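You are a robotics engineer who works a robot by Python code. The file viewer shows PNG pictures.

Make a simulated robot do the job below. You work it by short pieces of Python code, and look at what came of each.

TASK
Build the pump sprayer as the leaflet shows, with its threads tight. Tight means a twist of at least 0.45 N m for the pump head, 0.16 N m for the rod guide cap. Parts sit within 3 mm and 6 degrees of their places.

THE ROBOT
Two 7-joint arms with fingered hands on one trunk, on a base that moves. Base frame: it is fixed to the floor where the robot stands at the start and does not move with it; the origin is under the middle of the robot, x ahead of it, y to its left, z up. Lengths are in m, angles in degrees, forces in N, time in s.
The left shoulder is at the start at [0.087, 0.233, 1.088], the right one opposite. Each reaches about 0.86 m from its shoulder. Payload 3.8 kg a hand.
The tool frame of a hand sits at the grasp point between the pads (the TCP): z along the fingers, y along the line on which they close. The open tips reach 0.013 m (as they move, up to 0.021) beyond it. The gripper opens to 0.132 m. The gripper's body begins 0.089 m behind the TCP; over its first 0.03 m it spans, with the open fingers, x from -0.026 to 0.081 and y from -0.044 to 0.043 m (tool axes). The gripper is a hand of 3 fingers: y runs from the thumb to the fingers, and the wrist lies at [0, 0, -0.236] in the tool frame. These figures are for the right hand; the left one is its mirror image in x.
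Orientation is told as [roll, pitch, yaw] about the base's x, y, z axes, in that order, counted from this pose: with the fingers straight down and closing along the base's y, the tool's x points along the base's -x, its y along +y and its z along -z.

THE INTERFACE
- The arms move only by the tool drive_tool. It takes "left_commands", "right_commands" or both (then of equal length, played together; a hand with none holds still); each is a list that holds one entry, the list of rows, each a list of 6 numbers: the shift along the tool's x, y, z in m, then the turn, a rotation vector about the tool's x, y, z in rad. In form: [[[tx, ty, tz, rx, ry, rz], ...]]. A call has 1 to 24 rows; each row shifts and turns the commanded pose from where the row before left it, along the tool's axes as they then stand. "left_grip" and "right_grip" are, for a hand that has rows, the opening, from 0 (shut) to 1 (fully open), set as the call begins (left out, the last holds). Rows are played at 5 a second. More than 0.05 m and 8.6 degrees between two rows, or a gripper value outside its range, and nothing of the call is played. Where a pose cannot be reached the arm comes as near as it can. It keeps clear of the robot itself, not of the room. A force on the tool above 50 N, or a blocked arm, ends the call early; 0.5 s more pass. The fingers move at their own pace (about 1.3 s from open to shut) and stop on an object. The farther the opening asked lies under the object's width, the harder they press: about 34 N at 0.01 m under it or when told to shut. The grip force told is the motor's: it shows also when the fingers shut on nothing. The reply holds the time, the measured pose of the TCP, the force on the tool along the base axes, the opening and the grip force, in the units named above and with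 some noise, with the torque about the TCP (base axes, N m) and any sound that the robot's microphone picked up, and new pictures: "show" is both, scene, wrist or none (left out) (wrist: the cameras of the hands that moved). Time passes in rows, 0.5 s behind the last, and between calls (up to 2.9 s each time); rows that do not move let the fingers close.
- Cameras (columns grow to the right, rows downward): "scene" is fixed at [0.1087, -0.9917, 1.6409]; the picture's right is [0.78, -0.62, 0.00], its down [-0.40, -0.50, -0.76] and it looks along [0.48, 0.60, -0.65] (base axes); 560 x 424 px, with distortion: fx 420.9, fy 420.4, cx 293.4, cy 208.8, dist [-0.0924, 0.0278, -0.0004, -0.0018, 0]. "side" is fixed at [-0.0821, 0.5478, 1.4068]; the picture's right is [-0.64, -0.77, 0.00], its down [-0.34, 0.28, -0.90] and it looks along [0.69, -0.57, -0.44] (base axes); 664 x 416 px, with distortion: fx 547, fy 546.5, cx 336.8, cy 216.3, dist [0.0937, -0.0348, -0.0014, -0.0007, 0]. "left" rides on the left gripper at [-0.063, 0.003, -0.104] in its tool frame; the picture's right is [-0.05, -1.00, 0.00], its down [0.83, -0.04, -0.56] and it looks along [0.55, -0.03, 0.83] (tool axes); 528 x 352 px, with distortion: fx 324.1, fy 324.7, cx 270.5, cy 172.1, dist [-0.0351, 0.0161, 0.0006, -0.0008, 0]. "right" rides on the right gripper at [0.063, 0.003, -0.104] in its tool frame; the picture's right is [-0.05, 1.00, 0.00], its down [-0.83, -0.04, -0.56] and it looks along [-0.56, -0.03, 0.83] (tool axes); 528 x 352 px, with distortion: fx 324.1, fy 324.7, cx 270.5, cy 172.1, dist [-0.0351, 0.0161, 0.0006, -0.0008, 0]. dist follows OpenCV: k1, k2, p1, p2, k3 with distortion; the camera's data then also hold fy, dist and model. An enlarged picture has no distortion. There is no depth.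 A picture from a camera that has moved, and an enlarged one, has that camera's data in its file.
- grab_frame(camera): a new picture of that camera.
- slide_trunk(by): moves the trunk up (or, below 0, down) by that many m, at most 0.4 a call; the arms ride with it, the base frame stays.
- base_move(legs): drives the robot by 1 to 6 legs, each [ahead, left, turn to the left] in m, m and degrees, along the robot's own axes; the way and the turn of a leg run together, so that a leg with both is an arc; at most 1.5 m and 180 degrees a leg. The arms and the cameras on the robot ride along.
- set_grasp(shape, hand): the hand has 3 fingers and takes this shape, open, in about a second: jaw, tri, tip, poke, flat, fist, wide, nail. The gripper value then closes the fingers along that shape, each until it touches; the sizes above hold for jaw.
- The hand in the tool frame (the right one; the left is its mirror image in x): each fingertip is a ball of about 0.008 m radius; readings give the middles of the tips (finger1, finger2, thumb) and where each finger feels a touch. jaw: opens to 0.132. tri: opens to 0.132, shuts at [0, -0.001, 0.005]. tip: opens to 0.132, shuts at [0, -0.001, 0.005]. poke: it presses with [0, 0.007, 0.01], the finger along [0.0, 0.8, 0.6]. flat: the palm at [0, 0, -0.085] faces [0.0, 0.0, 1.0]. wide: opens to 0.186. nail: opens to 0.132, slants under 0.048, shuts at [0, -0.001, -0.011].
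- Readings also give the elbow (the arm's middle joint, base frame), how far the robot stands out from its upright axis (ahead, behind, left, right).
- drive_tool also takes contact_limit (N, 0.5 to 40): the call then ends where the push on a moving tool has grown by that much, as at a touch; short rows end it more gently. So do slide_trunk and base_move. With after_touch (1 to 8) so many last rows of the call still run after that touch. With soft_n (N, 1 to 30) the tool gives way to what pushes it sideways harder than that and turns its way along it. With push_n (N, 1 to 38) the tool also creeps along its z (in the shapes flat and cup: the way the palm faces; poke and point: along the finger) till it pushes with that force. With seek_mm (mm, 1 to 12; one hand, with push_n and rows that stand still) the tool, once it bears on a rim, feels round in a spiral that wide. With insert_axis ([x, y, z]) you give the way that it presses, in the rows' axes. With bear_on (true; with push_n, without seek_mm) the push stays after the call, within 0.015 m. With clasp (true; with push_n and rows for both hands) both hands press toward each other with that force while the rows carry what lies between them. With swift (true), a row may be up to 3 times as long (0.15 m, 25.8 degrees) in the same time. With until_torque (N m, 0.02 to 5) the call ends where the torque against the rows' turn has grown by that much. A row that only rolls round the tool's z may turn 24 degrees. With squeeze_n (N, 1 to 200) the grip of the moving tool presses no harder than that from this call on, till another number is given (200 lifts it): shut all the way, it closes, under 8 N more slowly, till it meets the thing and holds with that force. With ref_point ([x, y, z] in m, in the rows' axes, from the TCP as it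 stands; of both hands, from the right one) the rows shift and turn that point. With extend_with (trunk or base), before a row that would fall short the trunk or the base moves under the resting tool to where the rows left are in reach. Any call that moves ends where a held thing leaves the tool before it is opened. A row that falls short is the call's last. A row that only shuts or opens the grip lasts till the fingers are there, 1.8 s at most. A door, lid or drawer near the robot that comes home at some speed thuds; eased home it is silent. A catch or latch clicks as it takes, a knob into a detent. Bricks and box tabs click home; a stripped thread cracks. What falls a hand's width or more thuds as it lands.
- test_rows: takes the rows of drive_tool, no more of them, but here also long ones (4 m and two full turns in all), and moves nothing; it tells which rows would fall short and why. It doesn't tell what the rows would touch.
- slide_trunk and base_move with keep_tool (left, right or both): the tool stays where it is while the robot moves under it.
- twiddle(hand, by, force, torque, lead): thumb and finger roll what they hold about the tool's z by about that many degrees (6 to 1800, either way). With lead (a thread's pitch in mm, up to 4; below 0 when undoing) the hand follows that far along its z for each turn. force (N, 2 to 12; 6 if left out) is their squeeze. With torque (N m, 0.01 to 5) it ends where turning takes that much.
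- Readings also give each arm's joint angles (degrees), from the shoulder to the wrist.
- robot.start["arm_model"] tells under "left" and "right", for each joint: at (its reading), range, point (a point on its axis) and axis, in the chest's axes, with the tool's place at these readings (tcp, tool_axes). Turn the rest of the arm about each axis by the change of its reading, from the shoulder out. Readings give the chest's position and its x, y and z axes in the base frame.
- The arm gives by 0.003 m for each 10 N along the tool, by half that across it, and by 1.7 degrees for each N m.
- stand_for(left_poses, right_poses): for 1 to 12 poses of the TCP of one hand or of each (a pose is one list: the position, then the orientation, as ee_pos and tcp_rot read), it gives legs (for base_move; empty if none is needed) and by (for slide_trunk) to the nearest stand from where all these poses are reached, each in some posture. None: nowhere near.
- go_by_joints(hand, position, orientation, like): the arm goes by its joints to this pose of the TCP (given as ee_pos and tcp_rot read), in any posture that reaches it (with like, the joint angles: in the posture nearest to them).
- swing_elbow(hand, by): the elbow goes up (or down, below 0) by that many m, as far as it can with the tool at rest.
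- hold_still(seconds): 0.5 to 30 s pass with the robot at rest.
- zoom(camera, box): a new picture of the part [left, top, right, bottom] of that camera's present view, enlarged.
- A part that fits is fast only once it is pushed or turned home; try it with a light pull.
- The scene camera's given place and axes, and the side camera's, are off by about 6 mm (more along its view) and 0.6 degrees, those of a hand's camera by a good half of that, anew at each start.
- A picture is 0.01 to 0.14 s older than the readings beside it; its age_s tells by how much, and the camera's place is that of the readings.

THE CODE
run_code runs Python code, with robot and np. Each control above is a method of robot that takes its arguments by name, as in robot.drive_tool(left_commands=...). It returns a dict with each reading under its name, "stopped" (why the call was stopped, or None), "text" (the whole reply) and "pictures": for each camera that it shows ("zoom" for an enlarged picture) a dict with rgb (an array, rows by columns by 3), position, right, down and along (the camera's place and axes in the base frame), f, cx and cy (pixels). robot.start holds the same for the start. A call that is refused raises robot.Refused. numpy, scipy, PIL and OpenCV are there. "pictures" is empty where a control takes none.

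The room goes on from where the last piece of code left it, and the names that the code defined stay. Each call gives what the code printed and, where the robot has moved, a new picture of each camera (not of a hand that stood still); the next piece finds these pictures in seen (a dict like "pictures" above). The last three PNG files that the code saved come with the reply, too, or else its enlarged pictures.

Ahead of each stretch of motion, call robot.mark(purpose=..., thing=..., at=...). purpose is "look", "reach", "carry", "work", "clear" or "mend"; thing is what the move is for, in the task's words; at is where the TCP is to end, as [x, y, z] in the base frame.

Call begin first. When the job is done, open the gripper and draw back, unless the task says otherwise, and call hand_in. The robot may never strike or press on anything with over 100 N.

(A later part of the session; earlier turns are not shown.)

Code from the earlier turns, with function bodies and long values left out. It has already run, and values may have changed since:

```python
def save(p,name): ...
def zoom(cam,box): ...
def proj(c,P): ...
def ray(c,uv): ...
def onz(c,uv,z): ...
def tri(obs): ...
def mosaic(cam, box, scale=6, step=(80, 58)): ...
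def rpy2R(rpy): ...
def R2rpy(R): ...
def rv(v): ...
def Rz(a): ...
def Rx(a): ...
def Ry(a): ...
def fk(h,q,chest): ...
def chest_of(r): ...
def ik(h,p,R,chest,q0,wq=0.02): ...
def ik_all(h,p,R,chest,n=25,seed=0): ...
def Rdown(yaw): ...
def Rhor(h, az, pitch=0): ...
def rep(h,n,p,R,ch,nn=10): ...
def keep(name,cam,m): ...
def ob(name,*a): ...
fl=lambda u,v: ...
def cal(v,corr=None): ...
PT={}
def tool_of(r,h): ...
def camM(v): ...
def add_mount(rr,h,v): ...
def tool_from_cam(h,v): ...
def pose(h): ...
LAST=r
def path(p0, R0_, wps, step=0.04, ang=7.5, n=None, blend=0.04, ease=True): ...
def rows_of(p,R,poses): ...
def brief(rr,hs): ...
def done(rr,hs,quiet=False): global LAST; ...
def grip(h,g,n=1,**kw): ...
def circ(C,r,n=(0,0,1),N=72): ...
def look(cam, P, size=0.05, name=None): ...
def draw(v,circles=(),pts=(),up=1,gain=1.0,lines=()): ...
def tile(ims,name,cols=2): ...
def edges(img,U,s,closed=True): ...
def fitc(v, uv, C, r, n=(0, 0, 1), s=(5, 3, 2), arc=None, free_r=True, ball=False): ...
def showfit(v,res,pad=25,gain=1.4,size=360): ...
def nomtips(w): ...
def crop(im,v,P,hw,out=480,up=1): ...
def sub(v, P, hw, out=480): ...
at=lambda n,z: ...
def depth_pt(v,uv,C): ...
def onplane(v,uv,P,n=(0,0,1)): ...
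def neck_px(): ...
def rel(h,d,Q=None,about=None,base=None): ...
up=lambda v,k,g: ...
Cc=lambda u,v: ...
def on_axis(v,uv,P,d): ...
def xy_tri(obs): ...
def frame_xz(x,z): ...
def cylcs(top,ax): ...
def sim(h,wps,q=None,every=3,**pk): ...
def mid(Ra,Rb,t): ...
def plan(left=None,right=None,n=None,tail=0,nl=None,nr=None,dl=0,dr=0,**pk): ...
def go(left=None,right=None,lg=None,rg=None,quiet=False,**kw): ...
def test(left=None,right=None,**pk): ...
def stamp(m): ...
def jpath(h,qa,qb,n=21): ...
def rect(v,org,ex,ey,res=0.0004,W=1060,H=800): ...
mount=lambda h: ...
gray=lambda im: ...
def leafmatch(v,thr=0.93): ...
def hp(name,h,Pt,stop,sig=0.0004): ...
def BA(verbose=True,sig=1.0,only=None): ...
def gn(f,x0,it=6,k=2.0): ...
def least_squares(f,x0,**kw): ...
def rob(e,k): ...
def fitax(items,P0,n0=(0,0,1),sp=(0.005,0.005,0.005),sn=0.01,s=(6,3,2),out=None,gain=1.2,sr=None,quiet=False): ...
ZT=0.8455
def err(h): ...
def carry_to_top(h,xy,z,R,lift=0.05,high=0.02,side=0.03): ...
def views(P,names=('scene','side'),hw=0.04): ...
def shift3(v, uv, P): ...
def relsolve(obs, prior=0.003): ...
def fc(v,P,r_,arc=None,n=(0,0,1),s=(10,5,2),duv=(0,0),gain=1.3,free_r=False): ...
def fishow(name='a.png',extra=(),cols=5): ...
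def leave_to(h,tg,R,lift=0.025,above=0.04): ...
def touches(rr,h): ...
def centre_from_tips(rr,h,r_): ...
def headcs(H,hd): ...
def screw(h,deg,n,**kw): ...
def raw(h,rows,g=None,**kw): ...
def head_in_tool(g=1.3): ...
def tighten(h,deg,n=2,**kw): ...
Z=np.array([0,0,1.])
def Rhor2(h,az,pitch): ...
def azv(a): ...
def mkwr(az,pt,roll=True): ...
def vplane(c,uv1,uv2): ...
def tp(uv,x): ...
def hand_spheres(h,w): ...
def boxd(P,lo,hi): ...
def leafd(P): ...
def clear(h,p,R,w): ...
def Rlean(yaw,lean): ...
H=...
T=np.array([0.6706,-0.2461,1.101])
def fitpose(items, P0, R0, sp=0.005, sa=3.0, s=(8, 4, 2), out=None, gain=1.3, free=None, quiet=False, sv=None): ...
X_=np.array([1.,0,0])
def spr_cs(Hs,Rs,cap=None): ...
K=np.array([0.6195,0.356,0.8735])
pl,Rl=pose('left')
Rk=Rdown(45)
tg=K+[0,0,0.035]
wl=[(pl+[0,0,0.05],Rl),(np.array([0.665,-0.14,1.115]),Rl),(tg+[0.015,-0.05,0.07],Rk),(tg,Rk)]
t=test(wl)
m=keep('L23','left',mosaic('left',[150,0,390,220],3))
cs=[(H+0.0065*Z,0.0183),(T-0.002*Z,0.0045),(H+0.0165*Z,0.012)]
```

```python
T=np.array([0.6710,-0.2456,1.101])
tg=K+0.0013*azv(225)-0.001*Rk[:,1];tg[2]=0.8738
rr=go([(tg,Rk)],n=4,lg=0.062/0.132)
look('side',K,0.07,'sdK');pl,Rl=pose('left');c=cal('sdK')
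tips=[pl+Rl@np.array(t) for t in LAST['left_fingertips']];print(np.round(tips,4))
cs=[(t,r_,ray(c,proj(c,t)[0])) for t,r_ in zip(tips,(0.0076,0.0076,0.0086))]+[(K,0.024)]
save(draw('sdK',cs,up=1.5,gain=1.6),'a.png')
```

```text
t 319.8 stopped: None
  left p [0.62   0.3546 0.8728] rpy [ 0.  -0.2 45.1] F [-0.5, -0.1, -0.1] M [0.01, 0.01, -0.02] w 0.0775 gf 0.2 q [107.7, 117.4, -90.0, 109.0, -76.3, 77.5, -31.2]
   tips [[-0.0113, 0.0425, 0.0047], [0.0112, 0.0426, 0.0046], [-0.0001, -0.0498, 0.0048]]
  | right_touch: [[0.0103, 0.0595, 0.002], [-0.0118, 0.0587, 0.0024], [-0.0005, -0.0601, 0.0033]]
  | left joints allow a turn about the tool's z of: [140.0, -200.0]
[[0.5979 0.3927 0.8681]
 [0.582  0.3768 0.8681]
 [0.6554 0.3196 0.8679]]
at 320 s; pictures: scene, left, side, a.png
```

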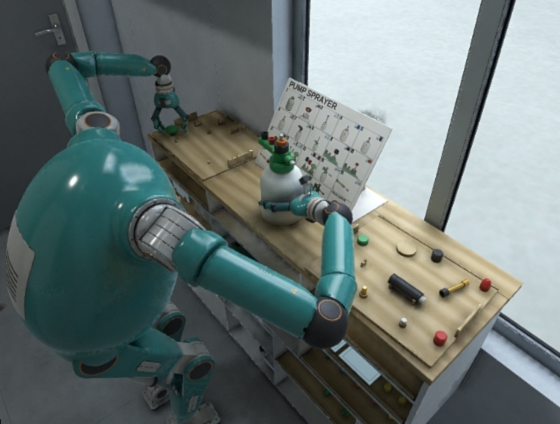

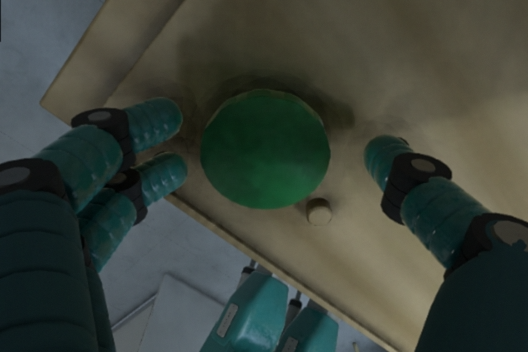

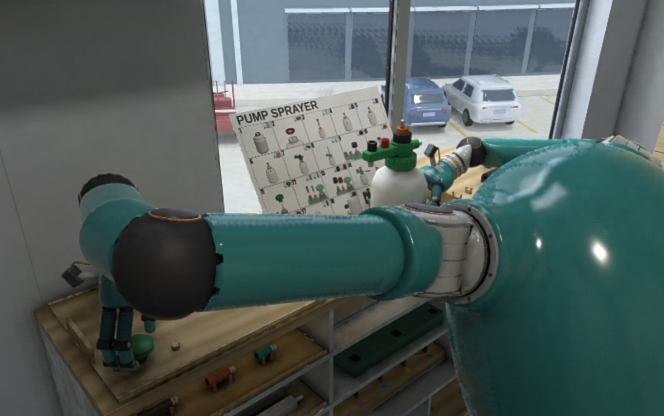

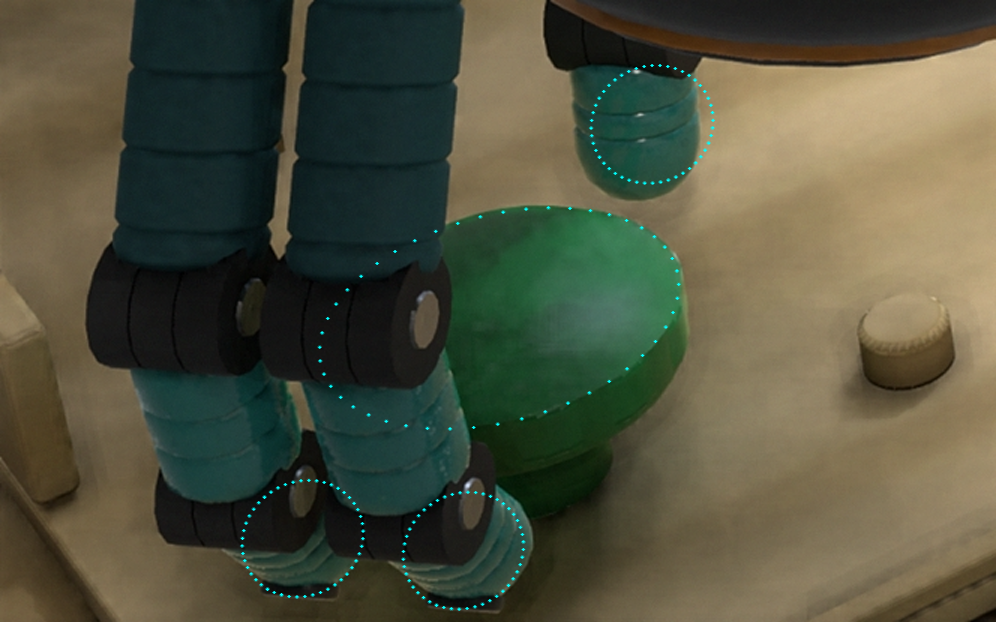

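```python
rr=grip('left',0,squeeze_n=24);c_=centre_from_tips(rr,'left',0.024);print(c_)
pl,Rl=pose('left')
knob_t=np.array([c_[0],c_[1],pl[2]-ZT-0.0003]);print('stem end in tool',knob_t)
robot.mark(purpose='carry',thing='knob',at=[0.671,-0.2456,1.113])
tg=T+[0,0,0.005]-Rl@knob_t
wl=[(pl+[0,0,0.05],Rl),(pl+[0.005,-0.08,0.15],Rl),(np.array([0.655,-0.02,1.14]),Rl),(tg+[-0.004,0.09,0.016],Rl),(tg+[0,0.015,0.014],Rl),(tg,Rl)]
t=test(wl)
if 'every row' in t['text'] and len(touches(rr,'left'))==3: rr=go(wl)
pl,Rl=pose('left');C=pl+Rl@knob_t;print(C)
look('scene',H+[0,0,0.035],0.055,'sc14');keep('L22','left',mosaic('left',[180,10,360,225],3));look('side',H+[0,0,0.035],0.055,'sd20')
cs=[(H+0.0065*Z,0.0183),(T-0.002*Z,0.0045),(H+0.0165*Z,0.012),(C,0.0105),(C+0.028*Z,0.024),(H-0.0125*Z,0.0235)]
tile([draw('sc14',cs,up=1.4,gain=1.4),draw('L22',cs,gain=1.2),draw('sd20',cs,gain=1.4)],'a.png')
```

```text
t 321.9 stopped: None
  left p [0.6199 0.3546 0.8728] rpy [ 0.  -0.2 45.1] F [-0.5, -0.3, 0.4] M [-0.01, 0.02, -0.04] w 0.04 gf 24.3 q [107.7, 117.4, -90.0, 109.0, -76.3, 77.5, -31.2]
   tips [[-0.0121, 0.0266, 0.0055], [0.0123, 0.0263, 0.0053], [0.0001, -0.0296, 0.003]]
  | left_mean force: [0.12, 0.05, 0.1]
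  | left_touch: [[-0.0103, 0.0219, 0.0047], [0.0094, 0.0209, 0.0055], [0.0002, -0.0243, 0.0026]]
  | right_mean force: [-0.08, -0.2, -0.06]
  | right_touch: [[0.0106, 0.059, 0.0019], [-0.012, 0.0593, 0.0034], [-0.0008, -0.0607, 0.0046]]
  | left joints allow a turn about the tool's z of: [140.0, -200.0]
[-0.0002  0.0003 -0.0027]
stem end in tool [-0.0002  0.0003  0.027 ]
20 rows; every row is in reach
left fingertips at the last pose, as now bent (base frame): [[0.659, -0.219, 1.13], [0.642, -0.236, 1.13], [0.69, -0.267, 1.132]]
t 326.3 stopped: None
  left p [ 0.6699 -0.248   1.1347] rpy [ 0.1 -0.3 45.1] F [-0.5, -0.5, 0.9] M [0.03, 0.0, 0.02] w 0.0399 gf 24.4 q [152.6, 25.8, -78.2, 61.2, -58.0, 105.7, 28.6]
   tips [[-0.0121, 0.0266, 0.0055], [0.0122, 0.0256, 0.0049], [0.0001, -0.0296, 0.003]]
  | left_touch: [[-0.0093, 0.0215, 0.0049], [0.0087, 0.021, 0.0052], [-0.0001, -0.0241, 0.0031]]
  | right_touch: [[0.0108, 0.0595, 0.0019], [-0.0116, 0.0586, 0.003], [0.0, -0.0602, 0.0042]]
  | left joints allow a turn about the tool's z of: [200.0, -150.0]
[ 0.6699 -0.2475  1.1077]
at 326 s; pictures: scene, left, side, a.png
```

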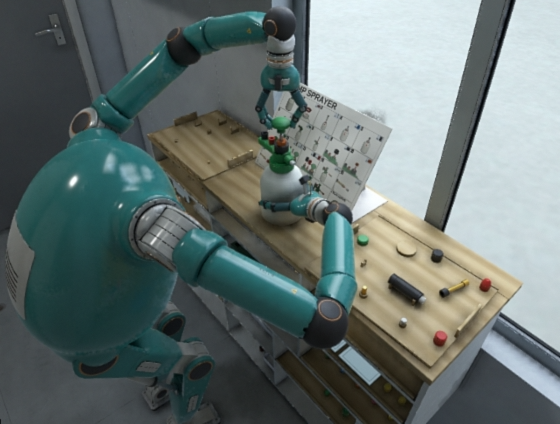

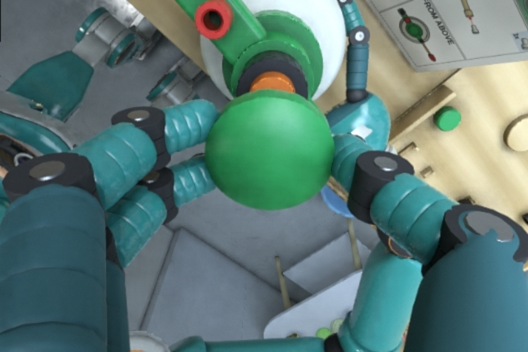

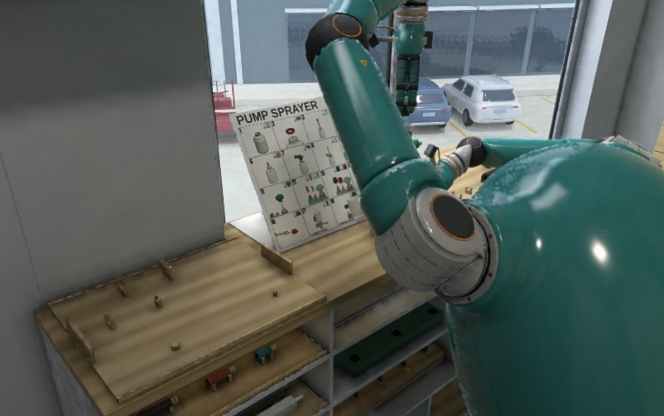

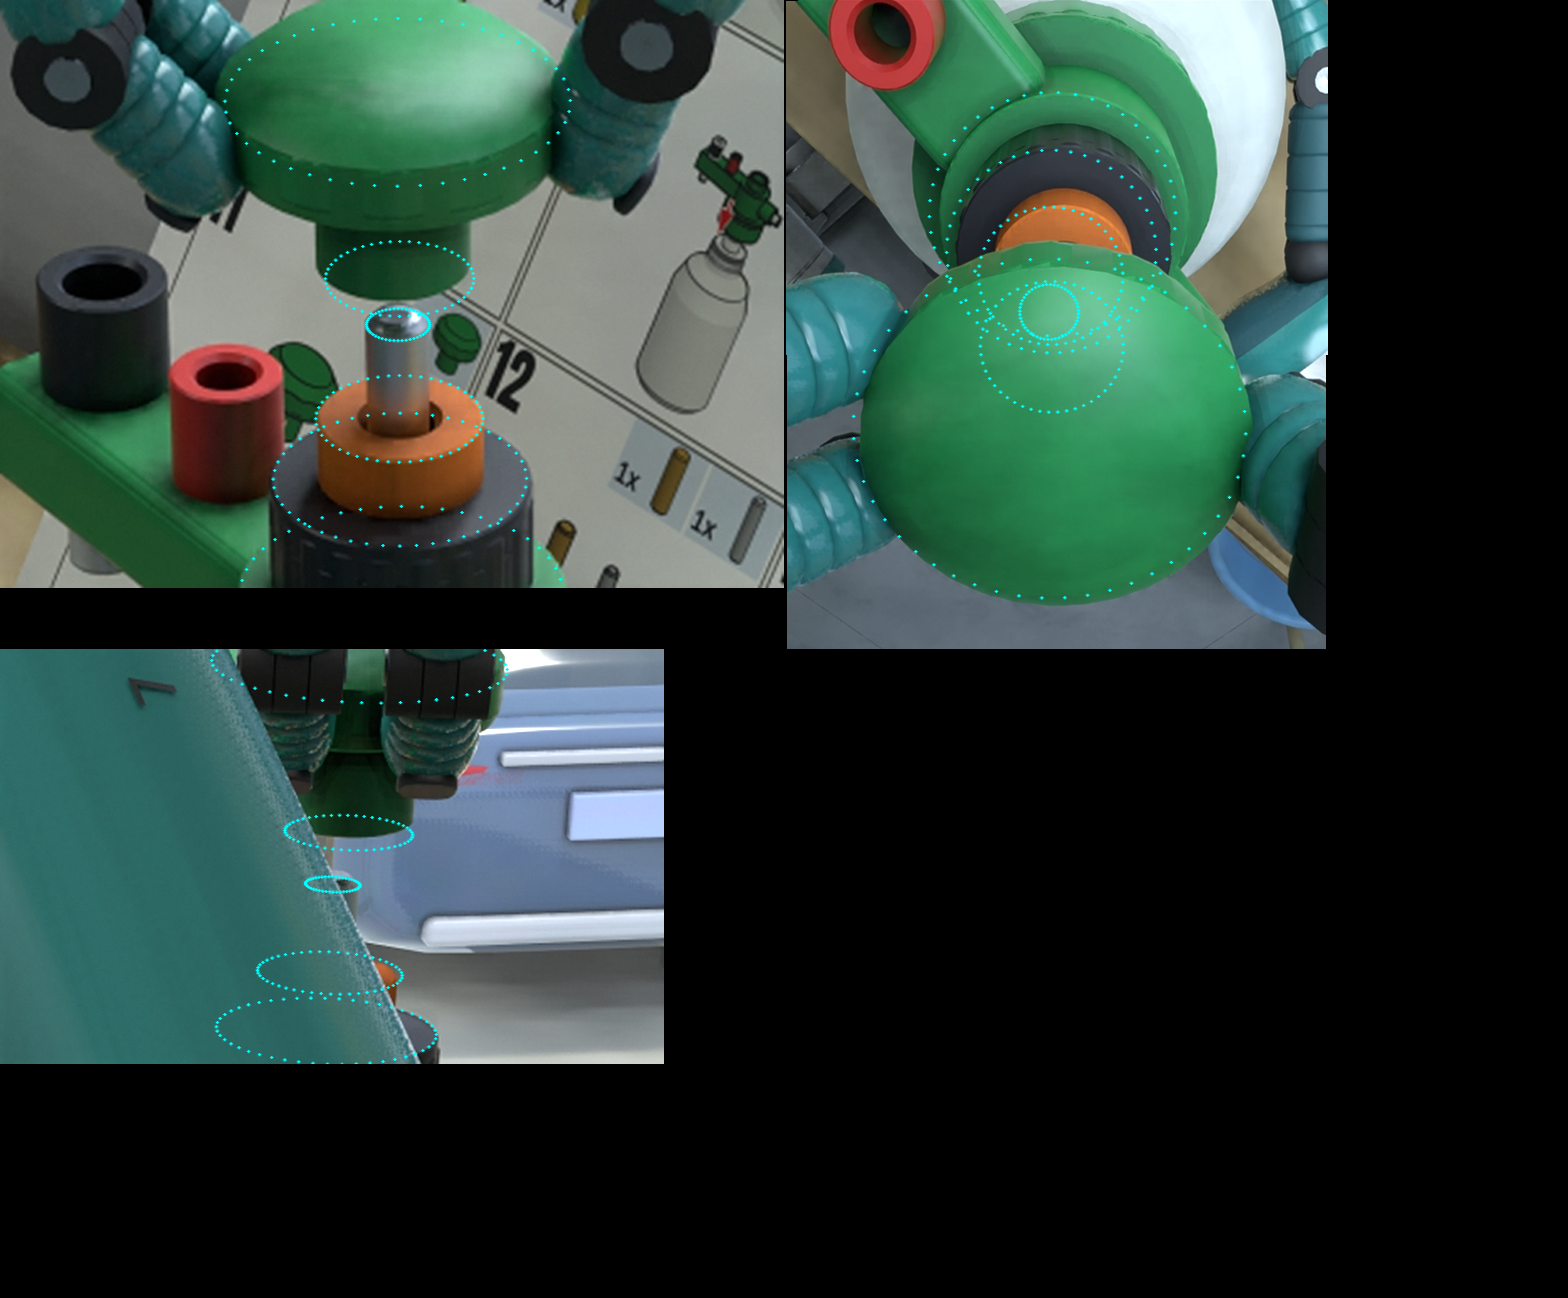

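```python
p0=pose('left');w1=rel('left',[0.0019,0.0013,-0.003])
rows=rows_of(*p0,[w1]+[(w1[0]+[0,0,-0.003*k],w1[1]) for k in range(1,9)])
rr=raw('left',rows,contact_limit=5)
look('scene',H+[0,0,0.025],0.055,'sc14')
cs=[(H+0.0165*Z,0.012),(np.r_[T[:2],1.101],0.0108),(np.r_[T[:2],1.091],0.0108)]
save(draw('sc14',cs,up=1.4,gain=1.4),'a.png')
```

```text
t 328.8 stopped: stopped in row 9 (left hand): the force on the tool changed by as much as was asked; the commanded pose now lies on the row's line, as far along as the tool got
  left p [ 0.6701 -0.2443  1.1124] rpy [-0.  -0.2 45. ] F [0.8, -1.2, 0.9] M [-0.03, -0.04, 0.03] w 0.04 gf 23.6 q [150.4, 27.4, -78.4, 66.4, -58.9, 102.8, 30.5]
   tips [[-0.0114, 0.025, 0.0044], [0.0122, 0.0256, 0.0049], [0.0001, -0.0296, 0.003]]
  | left_touch: [[-0.0104, 0.0209, 0.0044], [0.0104, 0.02, 0.0056], [-0.0003, -0.0246, 0.0037]]
  | right_touch: [[0.0113, 0.0589, 0.0017], [-0.0113, 0.0587, 0.0032], [-0.0001, -0.0598, 0.0042]]
  | left joints allow a turn about the tool's z of: [200.0, -150.0]
  | heard: snap
  | stopped in row 9 (left hand): the force on the tool changed by as much as was asked; the commanded pose now lies on the row's line, as far along as the tool got
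at 329 s; pictures: scene, left, side, a.png
```

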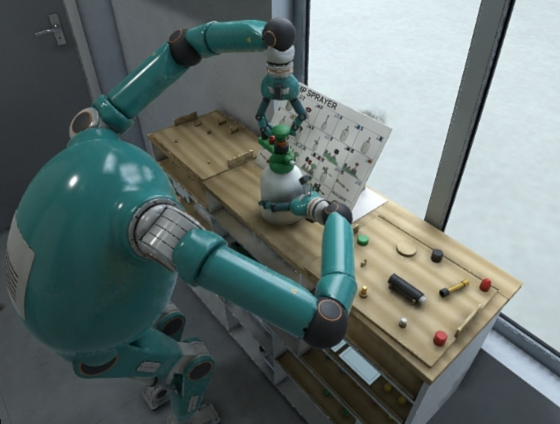

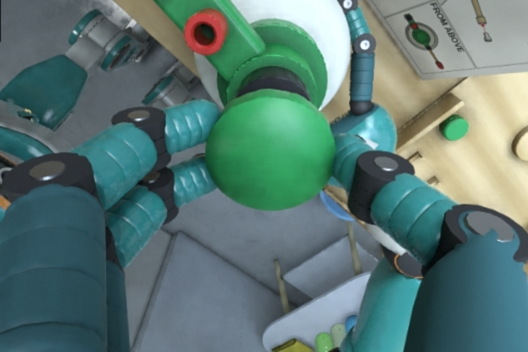

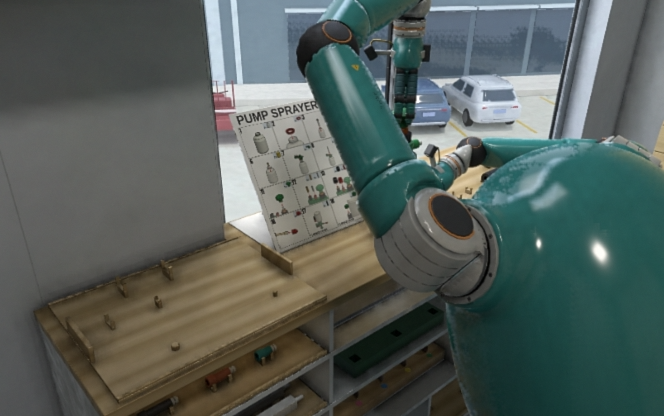

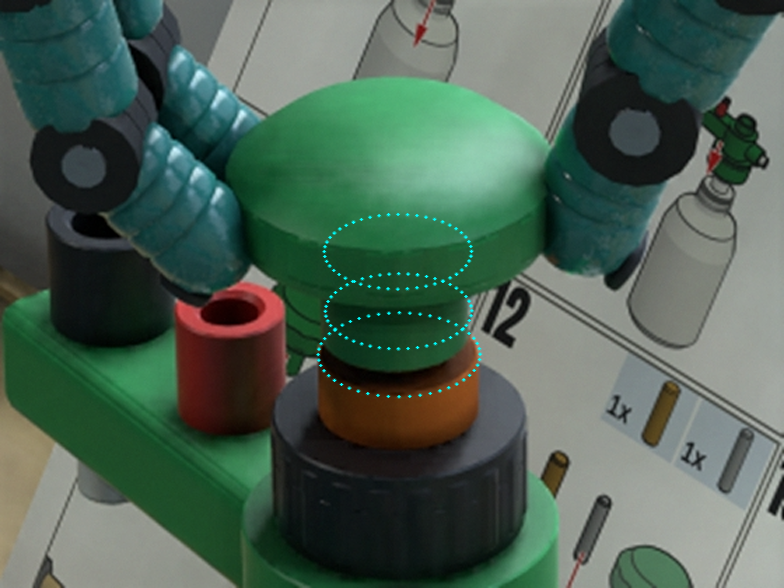

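```python
robot.mark(purpose='work',thing='knob',at=[0.671,-0.2456,1.112])
rr=raw('left',[[0]*6]*4,push_n=10)
look('scene',H+[0,0,0.025],0.055,'sc14');z0=pose('left')[0][2]
rr=raw('left',[[0,0,-0.004,0,0,0]]*3+[[0]*6]*2,contact_limit=8)
look('scene',H+[0,0,0.025],0.055,'sc15')
tile([draw('sc14',cs,up=1.4,gain=1.4),draw('sc15',cs,up=1.4,gain=1.4)],'a.png')
```

```text
t 329.7 stopped: None
  left p [ 0.6695 -0.2458  1.1123] rpy [-0.3 -0.2 45.1] F [-0.3, -1.2, 10.7] M [-0.03, -0.01, 0.02] w 0.04 gf 24.3 q [150.3, 27.7, -78.4, 66.9, -59.1, 102.4, 30.8]
   tips [[-0.0114, 0.025, 0.0044], [0.0122, 0.0256, 0.0049], [0.0001, -0.0296, 0.003]]
  | left_mean force: [0.2, -0.93, 7.42]
  | left_touch: [[-0.0096, 0.0215, 0.0049], [0.01, 0.02, 0.0052], [-0.0009, -0.0247, 0.0029]]
  | right_mean force: [0.12, 0.81, 0.05]
  | right_touch: [[0.011, 0.0588, 0.0026], [-0.0118, 0.0592, 0.0026], [-0.0009, -0.0606, 0.0044]]
  | left joints allow a turn about the tool's z of: [200.0, -150.0]
t 330.9 stopped: None
  left p [ 0.6703 -0.2447  1.1179] rpy [-0.1 -0.1 45.1] F [-0.7, -0.5, -0.9] M [-0.01, 0.03, 0.03] w 0.04 gf 24.2 q [150.8, 27.3, -78.2, 65.2, -58.8, 103.6, 30.0]
   tips [[-0.0114, 0.025, 0.0044], [0.0122, 0.0256, 0.0049], [0.0001, -0.0296, 0.003]]
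  | left_mean force: [-0.29, -0.73, -0.7]
  | left_touch: [[-0.0099, 0.0215, 0.0051], [0.0097, 0.0202, 0.0055], [-0.0002, -0.0249, 0.003]]
  | right_mean force: [-0.53, 1.2, 0.03]
  | right_touch: [[0.0102, 0.0595, 0.002], [-0.0117, 0.0593, 0.0023], [0.0001, -0.0599, 0.0041]]
  | left joints allow a turn about the tool's z of: [200.0, -150.0]
at 331 s; pictures: scene, left, side, a.png
```

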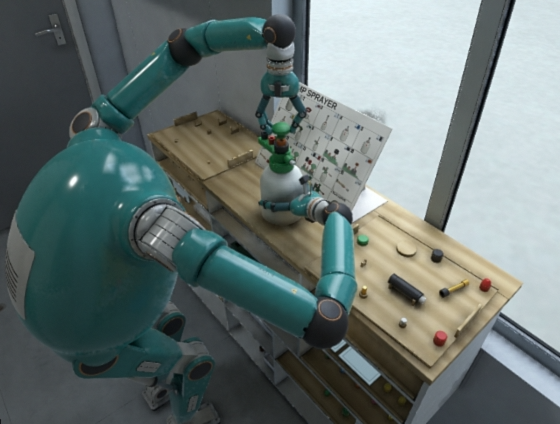

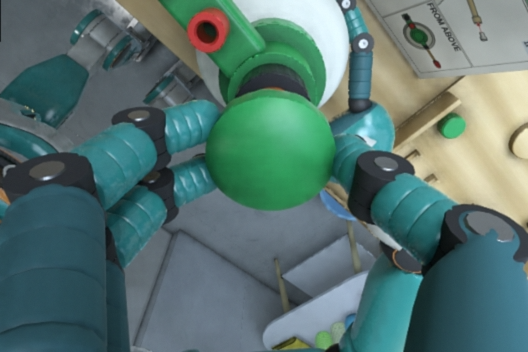

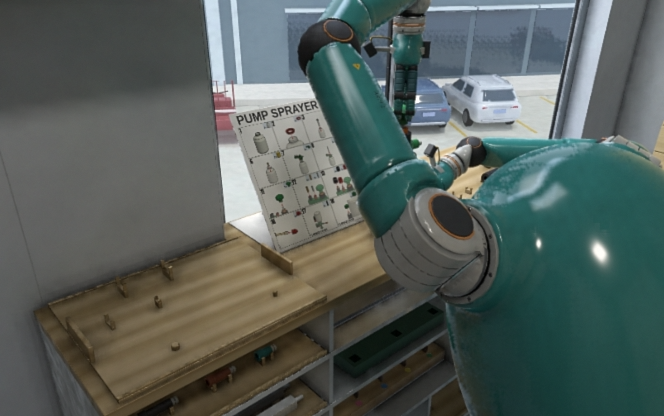

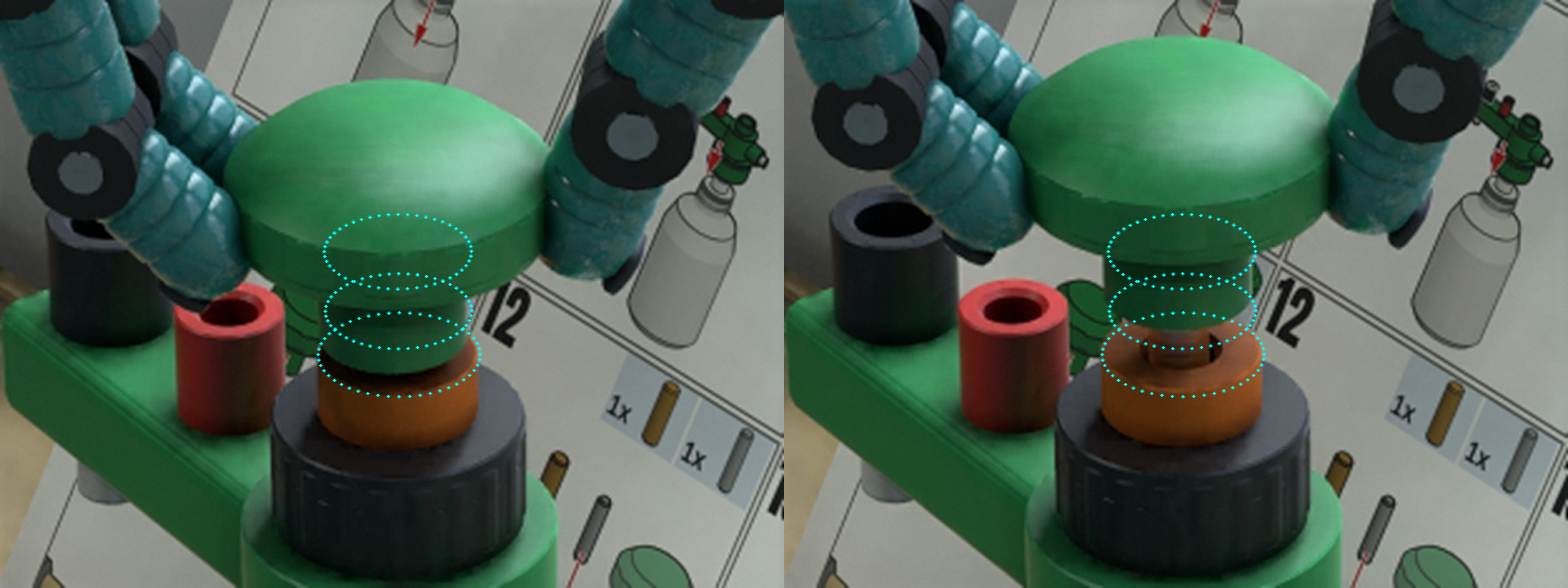

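```python
rr=raw('left',[[0,0,-0.0045,0,0,0]]*3,contact_limit=8)
look('scene',H+[0,0,0.035],0.055,'sc15')
save(draw('sc15',cs,up=1.4,gain=1.4),'a.png')
```

```text
t 331.9 stopped: None
  left p [ 0.6698 -0.2461  1.1326] rpy [-0.1 -0.1 45. ] F [0.3, -1.1, -0.5] M [-0.01, 0.01, -0.01] w 0.04 gf 23.5 q [152.0, 26.5, -77.8, 62.5, -58.5, 105.4, 28.9]
   tips [[-0.0114, 0.025, 0.0044], [0.0122, 0.0256, 0.0049], [0.0001, -0.0296, 0.003]]
  | left_touch: [[-0.0095, 0.0208, 0.0054], [0.0101, 0.0192, 0.0055], [-0.0005, -0.0251, 0.0028]]
  | right_touch: [[0.0109, 0.0589, 0.0023], [-0.0116, 0.059, 0.0027], [-0.0005, -0.0599, 0.0043]]
  | left joints allow a turn about the tool's z of: [200.0, -150.0]
at 332 s; pictures: scene, left, side, a.png
```

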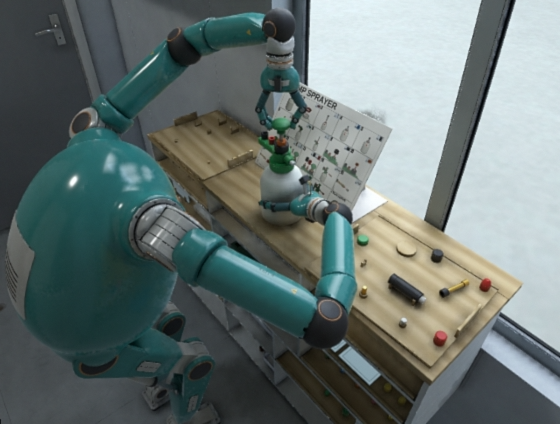

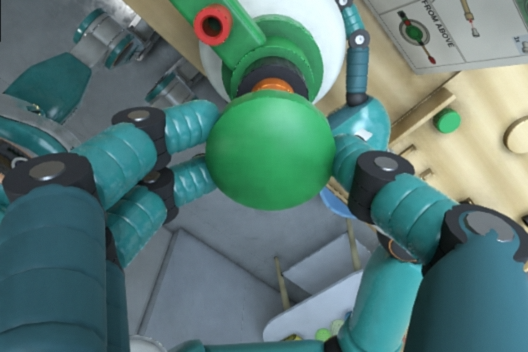

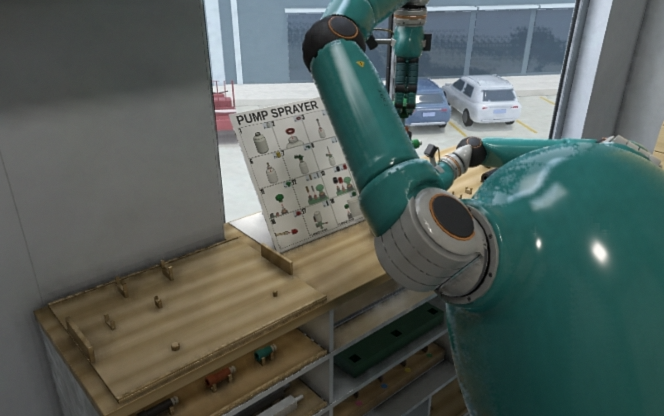

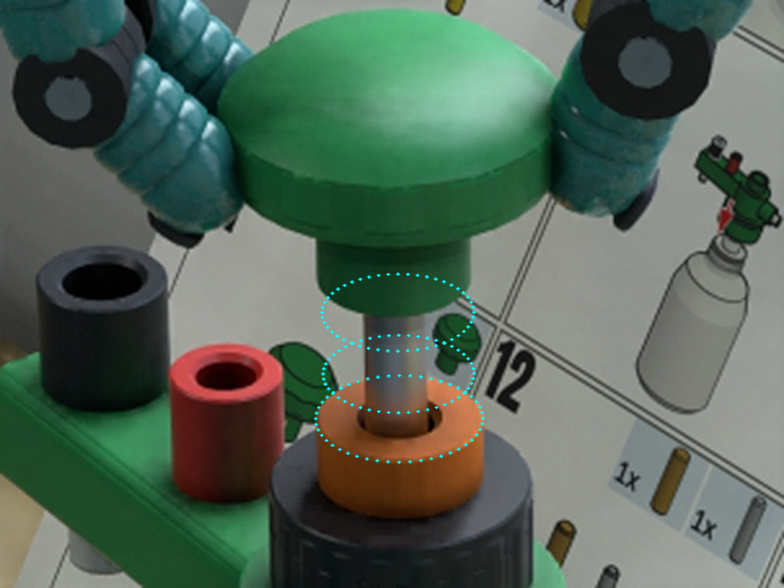

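```python
rr=raw('left',[[0,0,0.0047,0,0,0]]*5,contact_limit=3)
pl,Rl=pose('left');pr,Rr=pose('right')
RL=Rhor('left',-86,8)
wl=[(pl+[0,0.005,0.03],Rl),(np.array([0.66,-0.13,1.12]),Rhor('left',-86,75)@Rz(-100)),(np.array([0.655,-0.05,1.04]),Rhor('left',-86,40)@Rz(-40)),(np.array([0.663,-0.03,0.945]),RL)]
wr=[(pr-0.085*Rr[:,2],Rr),(np.array([0.655,-0.42,0.975]),mid(Rr,Rdown(-95),0.5)),(np.array([0.636,-0.495,0.945]),Rdown(-95))]
sim('left',wl,every=5);sim('right',wr,every=4);t=test(wl,wr)
```

```text
t 333.6 stopped: stopped in row 5 (left hand): the force on the tool changed by as much as was asked; the commanded pose now lies on the row's line, as far along as the tool got
  left p [ 0.6699 -0.2468  1.1122] rpy [-0.1 -0.1 45.1] F [0.0, -1.3, 1.0] M [-0.01, 0.02, -0.04] w 0.04 gf 23.8 q [150.2, 27.5, -78.1, 66.4, -59.2, 102.9, 30.7]
   tips [[-0.0114, 0.025, 0.0044], [0.0122, 0.0256, 0.0049], [0.0001, -0.0296, 0.003]]
  | left_touch: [[-0.0104, 0.0212, 0.0051], [0.0104, 0.0203, 0.0046], [0.0002, -0.0241, 0.0034]]
  | right_touch: [[0.0109, 0.0587, 0.0018], [-0.0119, 0.0589, 0.0021], [0.0006, -0.0602, 0.0039]]
  | left joints allow a turn about the tool's z of: [200.0, -150.0]
  | stopped in row 5 (left hand): the force on the tool changed by as much as was asked; the commanded pose now lies on the row's line, as far along as the tool got
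0 [ 0.67  -0.242  1.131] [152.  27. -78.  64. -59. 105.  29.] elbow [0.57 0.02 1.27] wrist [ 0.67 -0.24  1.37] err 0.0
5 [ 0.66  -0.134  1.119] [139.  56. -65.  96. -59.  94.   4.] elbow [0.58 0.19 1.23] wrist [ 0.65 -0.07  1.35] err 0.0
10 [ 0.657 -0.088  1.078] [119.  76. -53. 117. -62.  74. -31.] elbow [0.53 0.3  1.17] wrist [0.63 0.04 1.27] err 0.0
15 [ 0.656 -0.049  1.032] [ 89.  90. -41. 123. -49.  54. -87.] elbow [0.46 0.37 1.11] wrist [0.64 0.14 1.18] err 0.0
20 [ 0.661 -0.034  0.965] [  47.   83.  -20.  121.  -34.   40. -151.] elbow [0.41 0.39 1.02] wrist [0.64 0.19 1.02] err 0.0
22 [ 0.663 -0.03   0.945] [  41.   74.  -16.  117.  -33.   46. -165.] elbow [0.41 0.38 0.96] wrist [0.65 0.2  0.98] err 0.0
0 [ 0.671 -0.267  0.917] [ 50.  78. -26. 116. 141. -46.  19.] elbow [ 0.43 -0.68  0.99] wrist [ 0.66 -0.49  0.99] err 0.0
4 [ 0.662 -0.372  0.955] [ 44.  99. -15. 112. 147. -60.  21.] elbow [ 0.39 -0.7   1.1 ] wrist [ 0.65 -0.56  1.09] err 0.0
8 [ 0.649 -0.442  0.966] [ 60. 103. -18. 113. 126. -81.  40.] elbow [ 0.39 -0.69  1.13] wrist [ 0.64 -0.54  1.18] err 0.0
12 [ 0.636 -0.495  0.945] [  72.   97.  -25.  119.  106. -101.   52.] elbow [ 0.42 -0.69  1.12] wrist [ 0.64 -0.49  1.18] err 0.0
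23 rows; every row is in reach
left fingertips at the last pose, as now bent (base frame): [[0.69, -0.033, 0.957], [0.689, -0.03, 0.933], [0.635, -0.033, 0.945]]
right fingertips at the last pose, as now bent (base frame): [[0.7, -0.491, 0.939], [0.699, -0.515, 0.939], [0.572, -0.492, 0.94]]
at 334 s; pictures: scene, left, side
```

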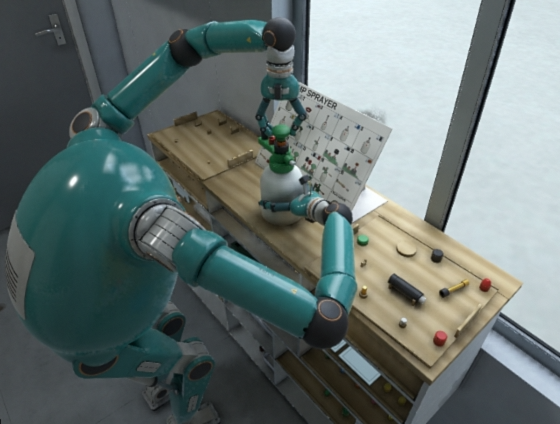

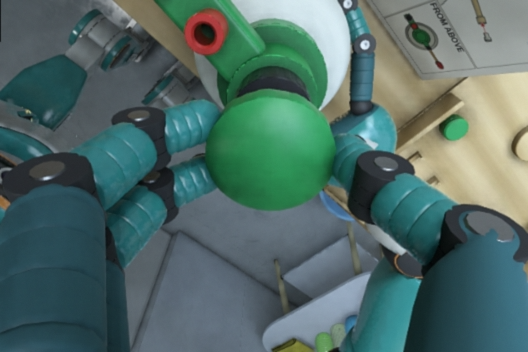

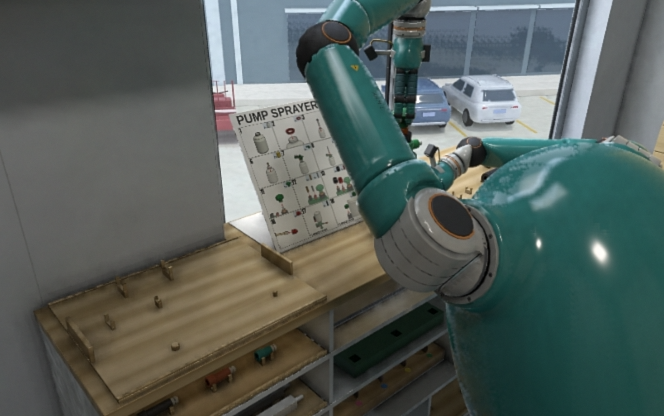

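```python
def cyld(Q,c,ax_,r,h):
    d=Q-np.array(c);a=d@np.array(ax_,float);rad=np.linalg.norm(d-np.outer(a,ax_),axis=1)
    e=np.stack([rad-r,np.abs(a)-h],1);return np.linalg.norm(np.maximum(e,0),axis=1)+np.minimum(e.max(1),0)
SPR=dict(bottle=([0,0,-0.1665],Z,0.06,0.06),sh1=([0,0,-0.098],Z,0.055,0.009),sh2=([0,0,-0.082],Z,0.045,0.008),sh3=([0,0,-0.07],Z,0.034,0.006),collar=([0,0,-0.053],Z,0.033,0.012),body=([0,0,-0.027],Z,0.0235,0.0145),
  gcap=([0,0,-0.003],Z,0.019,0.0095),stem=([0,0,0.022],Z,0.012,0.016),knob=([0,0,0.046],Z,0.024,0.009),red=([0.0466,0,-0.008],Z,0.0085,0.0095),black=([0.0807,0,-0.008],Z,0.0097,0.0095),
  under=([0.081,0,-0.043],Z,0.0058,0.006),boss=([-0.033,0,-0.0235],X_,0.0095,0.011),spig=([-0.05,0,-0.0235],X_,0.0058,0.005))
def spr_clear(h,p,R,w,Hs,Rs,skip=()):
    C,r=hand_spheres(h,w);Q=(p+C@R.T-Hs)@Rs
    D={k:(cyld(Q,*v)-r).min() for k,v in SPR.items() if k not in skip}
    if 'arm' not in skip: D['arm']=(boxd(Q,[0.02,-0.012,-0.038],[0.095,0.012,-0.017])-r).min()
    return D
def pathclear(h,wps,w,Hs,Rs,skip=(),start=None,**pk):
    ps=path(*(start or pose(h)),wps,n=60,**pk);D=[spr_clear(h,p,R,w,Hs,Rs,skip) for p,R in ps];E=[clear(h,p,R,w) for p,R in ps]
    o={k:round(min(d[k] for d in D)*1000) for k in D[0]};o.update({k:round(min(d[k] for d in E)*1000) for k in E[0]})
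    C,r=hand_spheres(h,w);o['tray']=round(min(((p+C@R.T)[:,2]-r).min() for p,R in ps)*1000-845.5)
    print(h,{k:v for k,v in o.items() if v<25})
Hs=H.copy();Rs=Rz(88)
wl=[(pl+[0,0.005,0.032],Rl),(np.array([0.66,-0.12,1.13]),Rhor('left',-86,75)@Rz(-100)),(np.array([0.655,-0.04,1.04]),Rhor('left',-86,40)@Rz(-40)),(np.array([0.663,-0.035,0.945]),RL)]
pathclear('left',wl,0.066,Hs,Rs);pathclear('right',wr,0.132,Hs,Rs)
```

```text
left {'stem': 21, 'knob': 3}
right {'bottle': 1, 'sh1': 17, 'spig': 24}
at 334 s; pictures: none, as the robot has not moved
```

```python
robot.mark(purpose='reach',thing='brass pin',at=[0.636,-0.606,0.875])
rr=go(wl,wr,lg=0.5,rg=1.0,n=22,nr=13,dl=2,dr=2)
rr=robot.base_move(legs=[[0.0,-0.11,0.0]]);done(rr,['left','right']);print(rr['robot x, y, heading'])
```

```text
t 339.7 stopped: None
  left p [ 0.6655 -0.0318  0.9452] rpy [ -1.7 -82.1 -83.9] F [0.1, 0.2, -0.5] M [-0.05, 0.01, 0.01] w 0.0656 gf 0.0 q [41.8, 74.9, -17.8, 117.0, -31.5, 44.7, -166.4]
   tips [[-0.0123, 0.0404, 0.0051], [0.0123, 0.0414, 0.0053], [0.0005, -0.0422, 0.0038]]
  right p [ 0.6363 -0.4984  0.9454] rpy [  0.1   0.4 -94.7] F [0.2, -0.3, -0.2] M [-0.02, 0.01, -0.04] w 0.1321 gf 0.0 q [70.0, 97.8, -23.3, 118.9, 105.9, -100.5, 50.9]
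   tips [[0.0125, 0.0744, 0.0047], [-0.0118, 0.074, 0.0069], [-0.0002, -0.0758, 0.0042]]
  | left joints allow a turn about the tool's z of: [30.0, -360.0]
  | right joints allow a turn about the tool's z of: [120.0, -220.0]
t 341.2 stopped: None
  left p [ 0.6646 -0.1437  0.9452] rpy [ -1.8 -81.9 -84. ] F [-0.4, 0.1, -0.2] M [-0.02, -0.01, 0.01] w 0.0656 gf 0.0 q [41.9, 75.0, -17.9, 117.1, -31.5, 44.7, -166.2]
   tips [[-0.0123, 0.0404, 0.0051], [0.0123, 0.0414, 0.0053], [0.0005, -0.0422, 0.0038]]
  right p [ 0.6364 -0.6088  0.9441] rpy [  0.1   0.3 -94.8] F [0.0, -0.5, -0.8] M [0.03, -0.03, 0.0] w 0.1321 gf 0.1 q [70.0, 97.8, -23.3, 119.1, 105.8, -100.5, 51.0]
   tips [[0.0125, 0.0744, 0.0047], [-0.0118, 0.074, 0.0069], [-0.0002, -0.0758, 0.0042]]
[0.2213, -0.2571, -0.1]
at 341 s; pictures: scene, right, left, side
```

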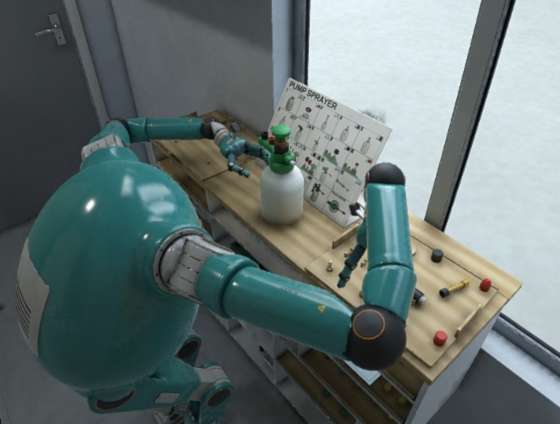

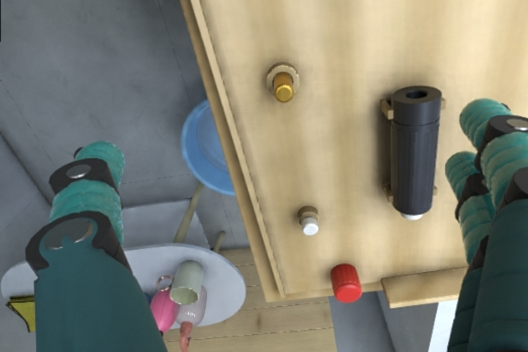

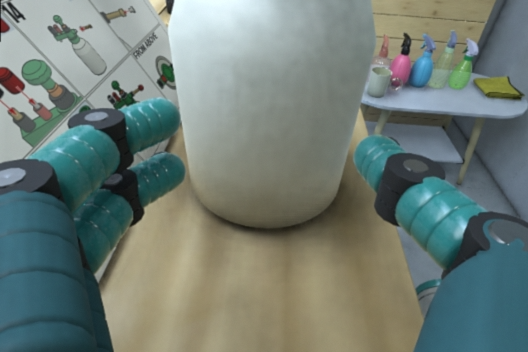

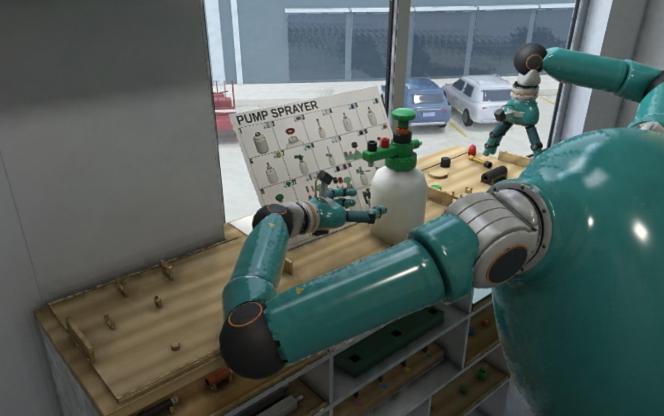

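```python
keep('R11','right',mosaic('right',[230,30,470,320],4))
BP=PT['brasspin'];IN=PT['insert'];RC=PT['redcap']
cs=[(BP,0.005),(np.r_[BP[:2],0.855],0.005),(IN,0.006),(RC,0.011),(PT['handle'] if 'handle' in PT else np.array([0.7146,-0.6205,0.8643]),0.015,[0,1,0])]
save(draw('R11',cs),'a.png');print(PT)
look('side',H+[0,0.02,-0.005],0.095,'sd21');look('scene',H+[0,0.02,-0.005],0.095,'sc16')
keep('L24','left',mosaic('left',[130,0,410,260],2))
Bb=np.r_[H[:2],0.85]
tile([draw('sd21',spr_cs(Hs,Rs),gain=1.2),draw('sc16',spr_cs(Hs,Rs),gain=1.3),draw('L24',[(Bb,0.06),(Bb+0.05*Z,0.06),(Bb+0.1*Z,0.06)])],'b.png')
```

```text
{'steelpin': array([ 0.6278, -0.4966,  0.8752]), 'brasspin': array([ 0.6359, -0.6059,  0.8753]), 'insert': array([ 0.6436, -0.7204,  0.8655]), 'redcap': array([ 0.6723, -0.7985,  0.8709]), 'nozzle': array([ 0.8818, -0.7795,  0.8781]), 'greencap': array([ 0.7627, -0.4794,  0.8611]), 'blacksock': array([ 0.8284, -0.4922,  0.9111]), 'redsock': array([ 0.8304, -0.5261,  0.9111]), 'head': array([ 0.8312, -0.5726,  0.9107]), 'blackcap': array([ 0.8698, -0.6422,  0.8686]), 'bottle': array([ 0.6723, -0.2446,  1.0179]), 'orange': array([0.5829, 0.1417, 0.8549]), 'yellow': array([0.6313, 0.0806, 0.8662]), 'blue': array([0.591 , 0.0606, 0.8676]), 'peg1': array([0.6299, 0.1043, 0.8547]), 'peg2': array([0.6081, 0.3031, 0.853 ]), 'spring': array([0.7459, 0.0985, 0.8688]), 'rodtip': array([0.7317, 0.2422, 0.8625]), 'diptip': array([0.8049, 0.3765, 0.8738]), 'ring': array([0.609 , 0.2518, 0.8563]), 'guidecap': array([0.8337, 0.0827, 0.8643]), 'leafBR': array([ 0.7648, -0.4036,  0.8433]), 'leafBL': array([0.7557, 0.0148, 0.8429]), 'handle_sock': array([ 0.7146, -0.6205,  0.8643]), 'Lt0': array([0.6473, 0.2804, 0.9184]), 'Lt1': array([0.6308, 0.2969, 0.918 ]), 'Lt2': array([0.5729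, 0.2226, 0.9191]), 'Rt1': array([ 0.6067, -0.3728,  1.1516]), 'Rt0': array([ 0.6304, -0.373 ,  1.1513]), 'Rt2': array([ 0.6184, -0.5217,  1.1518]), 'trayL_fl': array([0.5589, 0.4097, 0.8468]), 'lf1': array([ -7.737 , -10.8372,   7.7465]), 'lf6': array([ 0.8912, -0.3025,  1.0701]), 'lf7': array([ 0.8766, -0.275 ,  1.0459]), 'lf8': array([ 0.893 , -0.3833,  1.0703]), 'lf9': array([ 0.8784, -0.3558,  1.046 ]), 'lf10': array([-36.3002, -46.4489,  32.3172]), 'lf13': array([ 0.8396, -0.1144,  0.9882]), 'lf14': array([ 0.8562, -0.2225,  1.0126]), 'lf15': array([ 0.8415, -0.195 ,  0.9883]), 'lf16': array([ 0.858 , -0.3033,  1.0127]), 'lf17': array([ 0.8432, -0.2758,  0.9885]), 'lf18': array([ 0.8598, -0.3841,  1.0128]), 'lf19': array([ 0.8451, -0.3566,  0.9885]), 'lf20': array([ 0.8194, -0.0618,  0.9549]), 'lf21': array([ 0.8048, -0.0343,  0.9305]), 'lf22': array([ 0.8212, -0.1424,  0.9549]), 'lf23': array([ 0.8066, -0.1149,  0.9306]), 'lf24': array([ 0.8229, -0.2232,  0.9552]), 'lf25': array([ 59285.8865,  67031.4359, -59982.9109]), 'lf26': array([ 0.8247, -0.3041,  0.9554]), 'lf27': array([ 0.8101, -0.2766,  0.9311]), 'lf28': array([ 0.8264, -0.3849,  0.9555]), 'lf29': array([ 0.8118, -0.3574,  0.9312]), 'lf31': array([ 0.7716, -0.0349,  0.8732]), 'lf32': array([ 0.7896, -0.2242,  0.8979]), 'lf33': array([ 0.7912, -0.305 ,  0.8981]), 'lf34': array([ 0.7766, -0.2775,  0.8738]), 'lf35': array([ 0.7933, -0.3857,  0.8981]), 'lf36': array([ 0.7785, -0.3581,  0.8738]), 'R3t0': array([ 0.6698, -0.3389,  1.1222]), 'R3t1': array([ 0.6931, -0.34  ,  1.1192]), 'R3t2': array([ 0.6754, -0.4025,  1.101 ]), 'L6t0': array([0.8185, 0.2374, 0.935 ]), 'L6t1': array([0.8179, 0.2606, 0.9347]), 'L6t2': array([0.7589, 0.247 , 0.9081]), 'ring2': array([ 0.6695, -0.2482,  1.0204])}
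at 341 s; pictures: a.png, b.png
```

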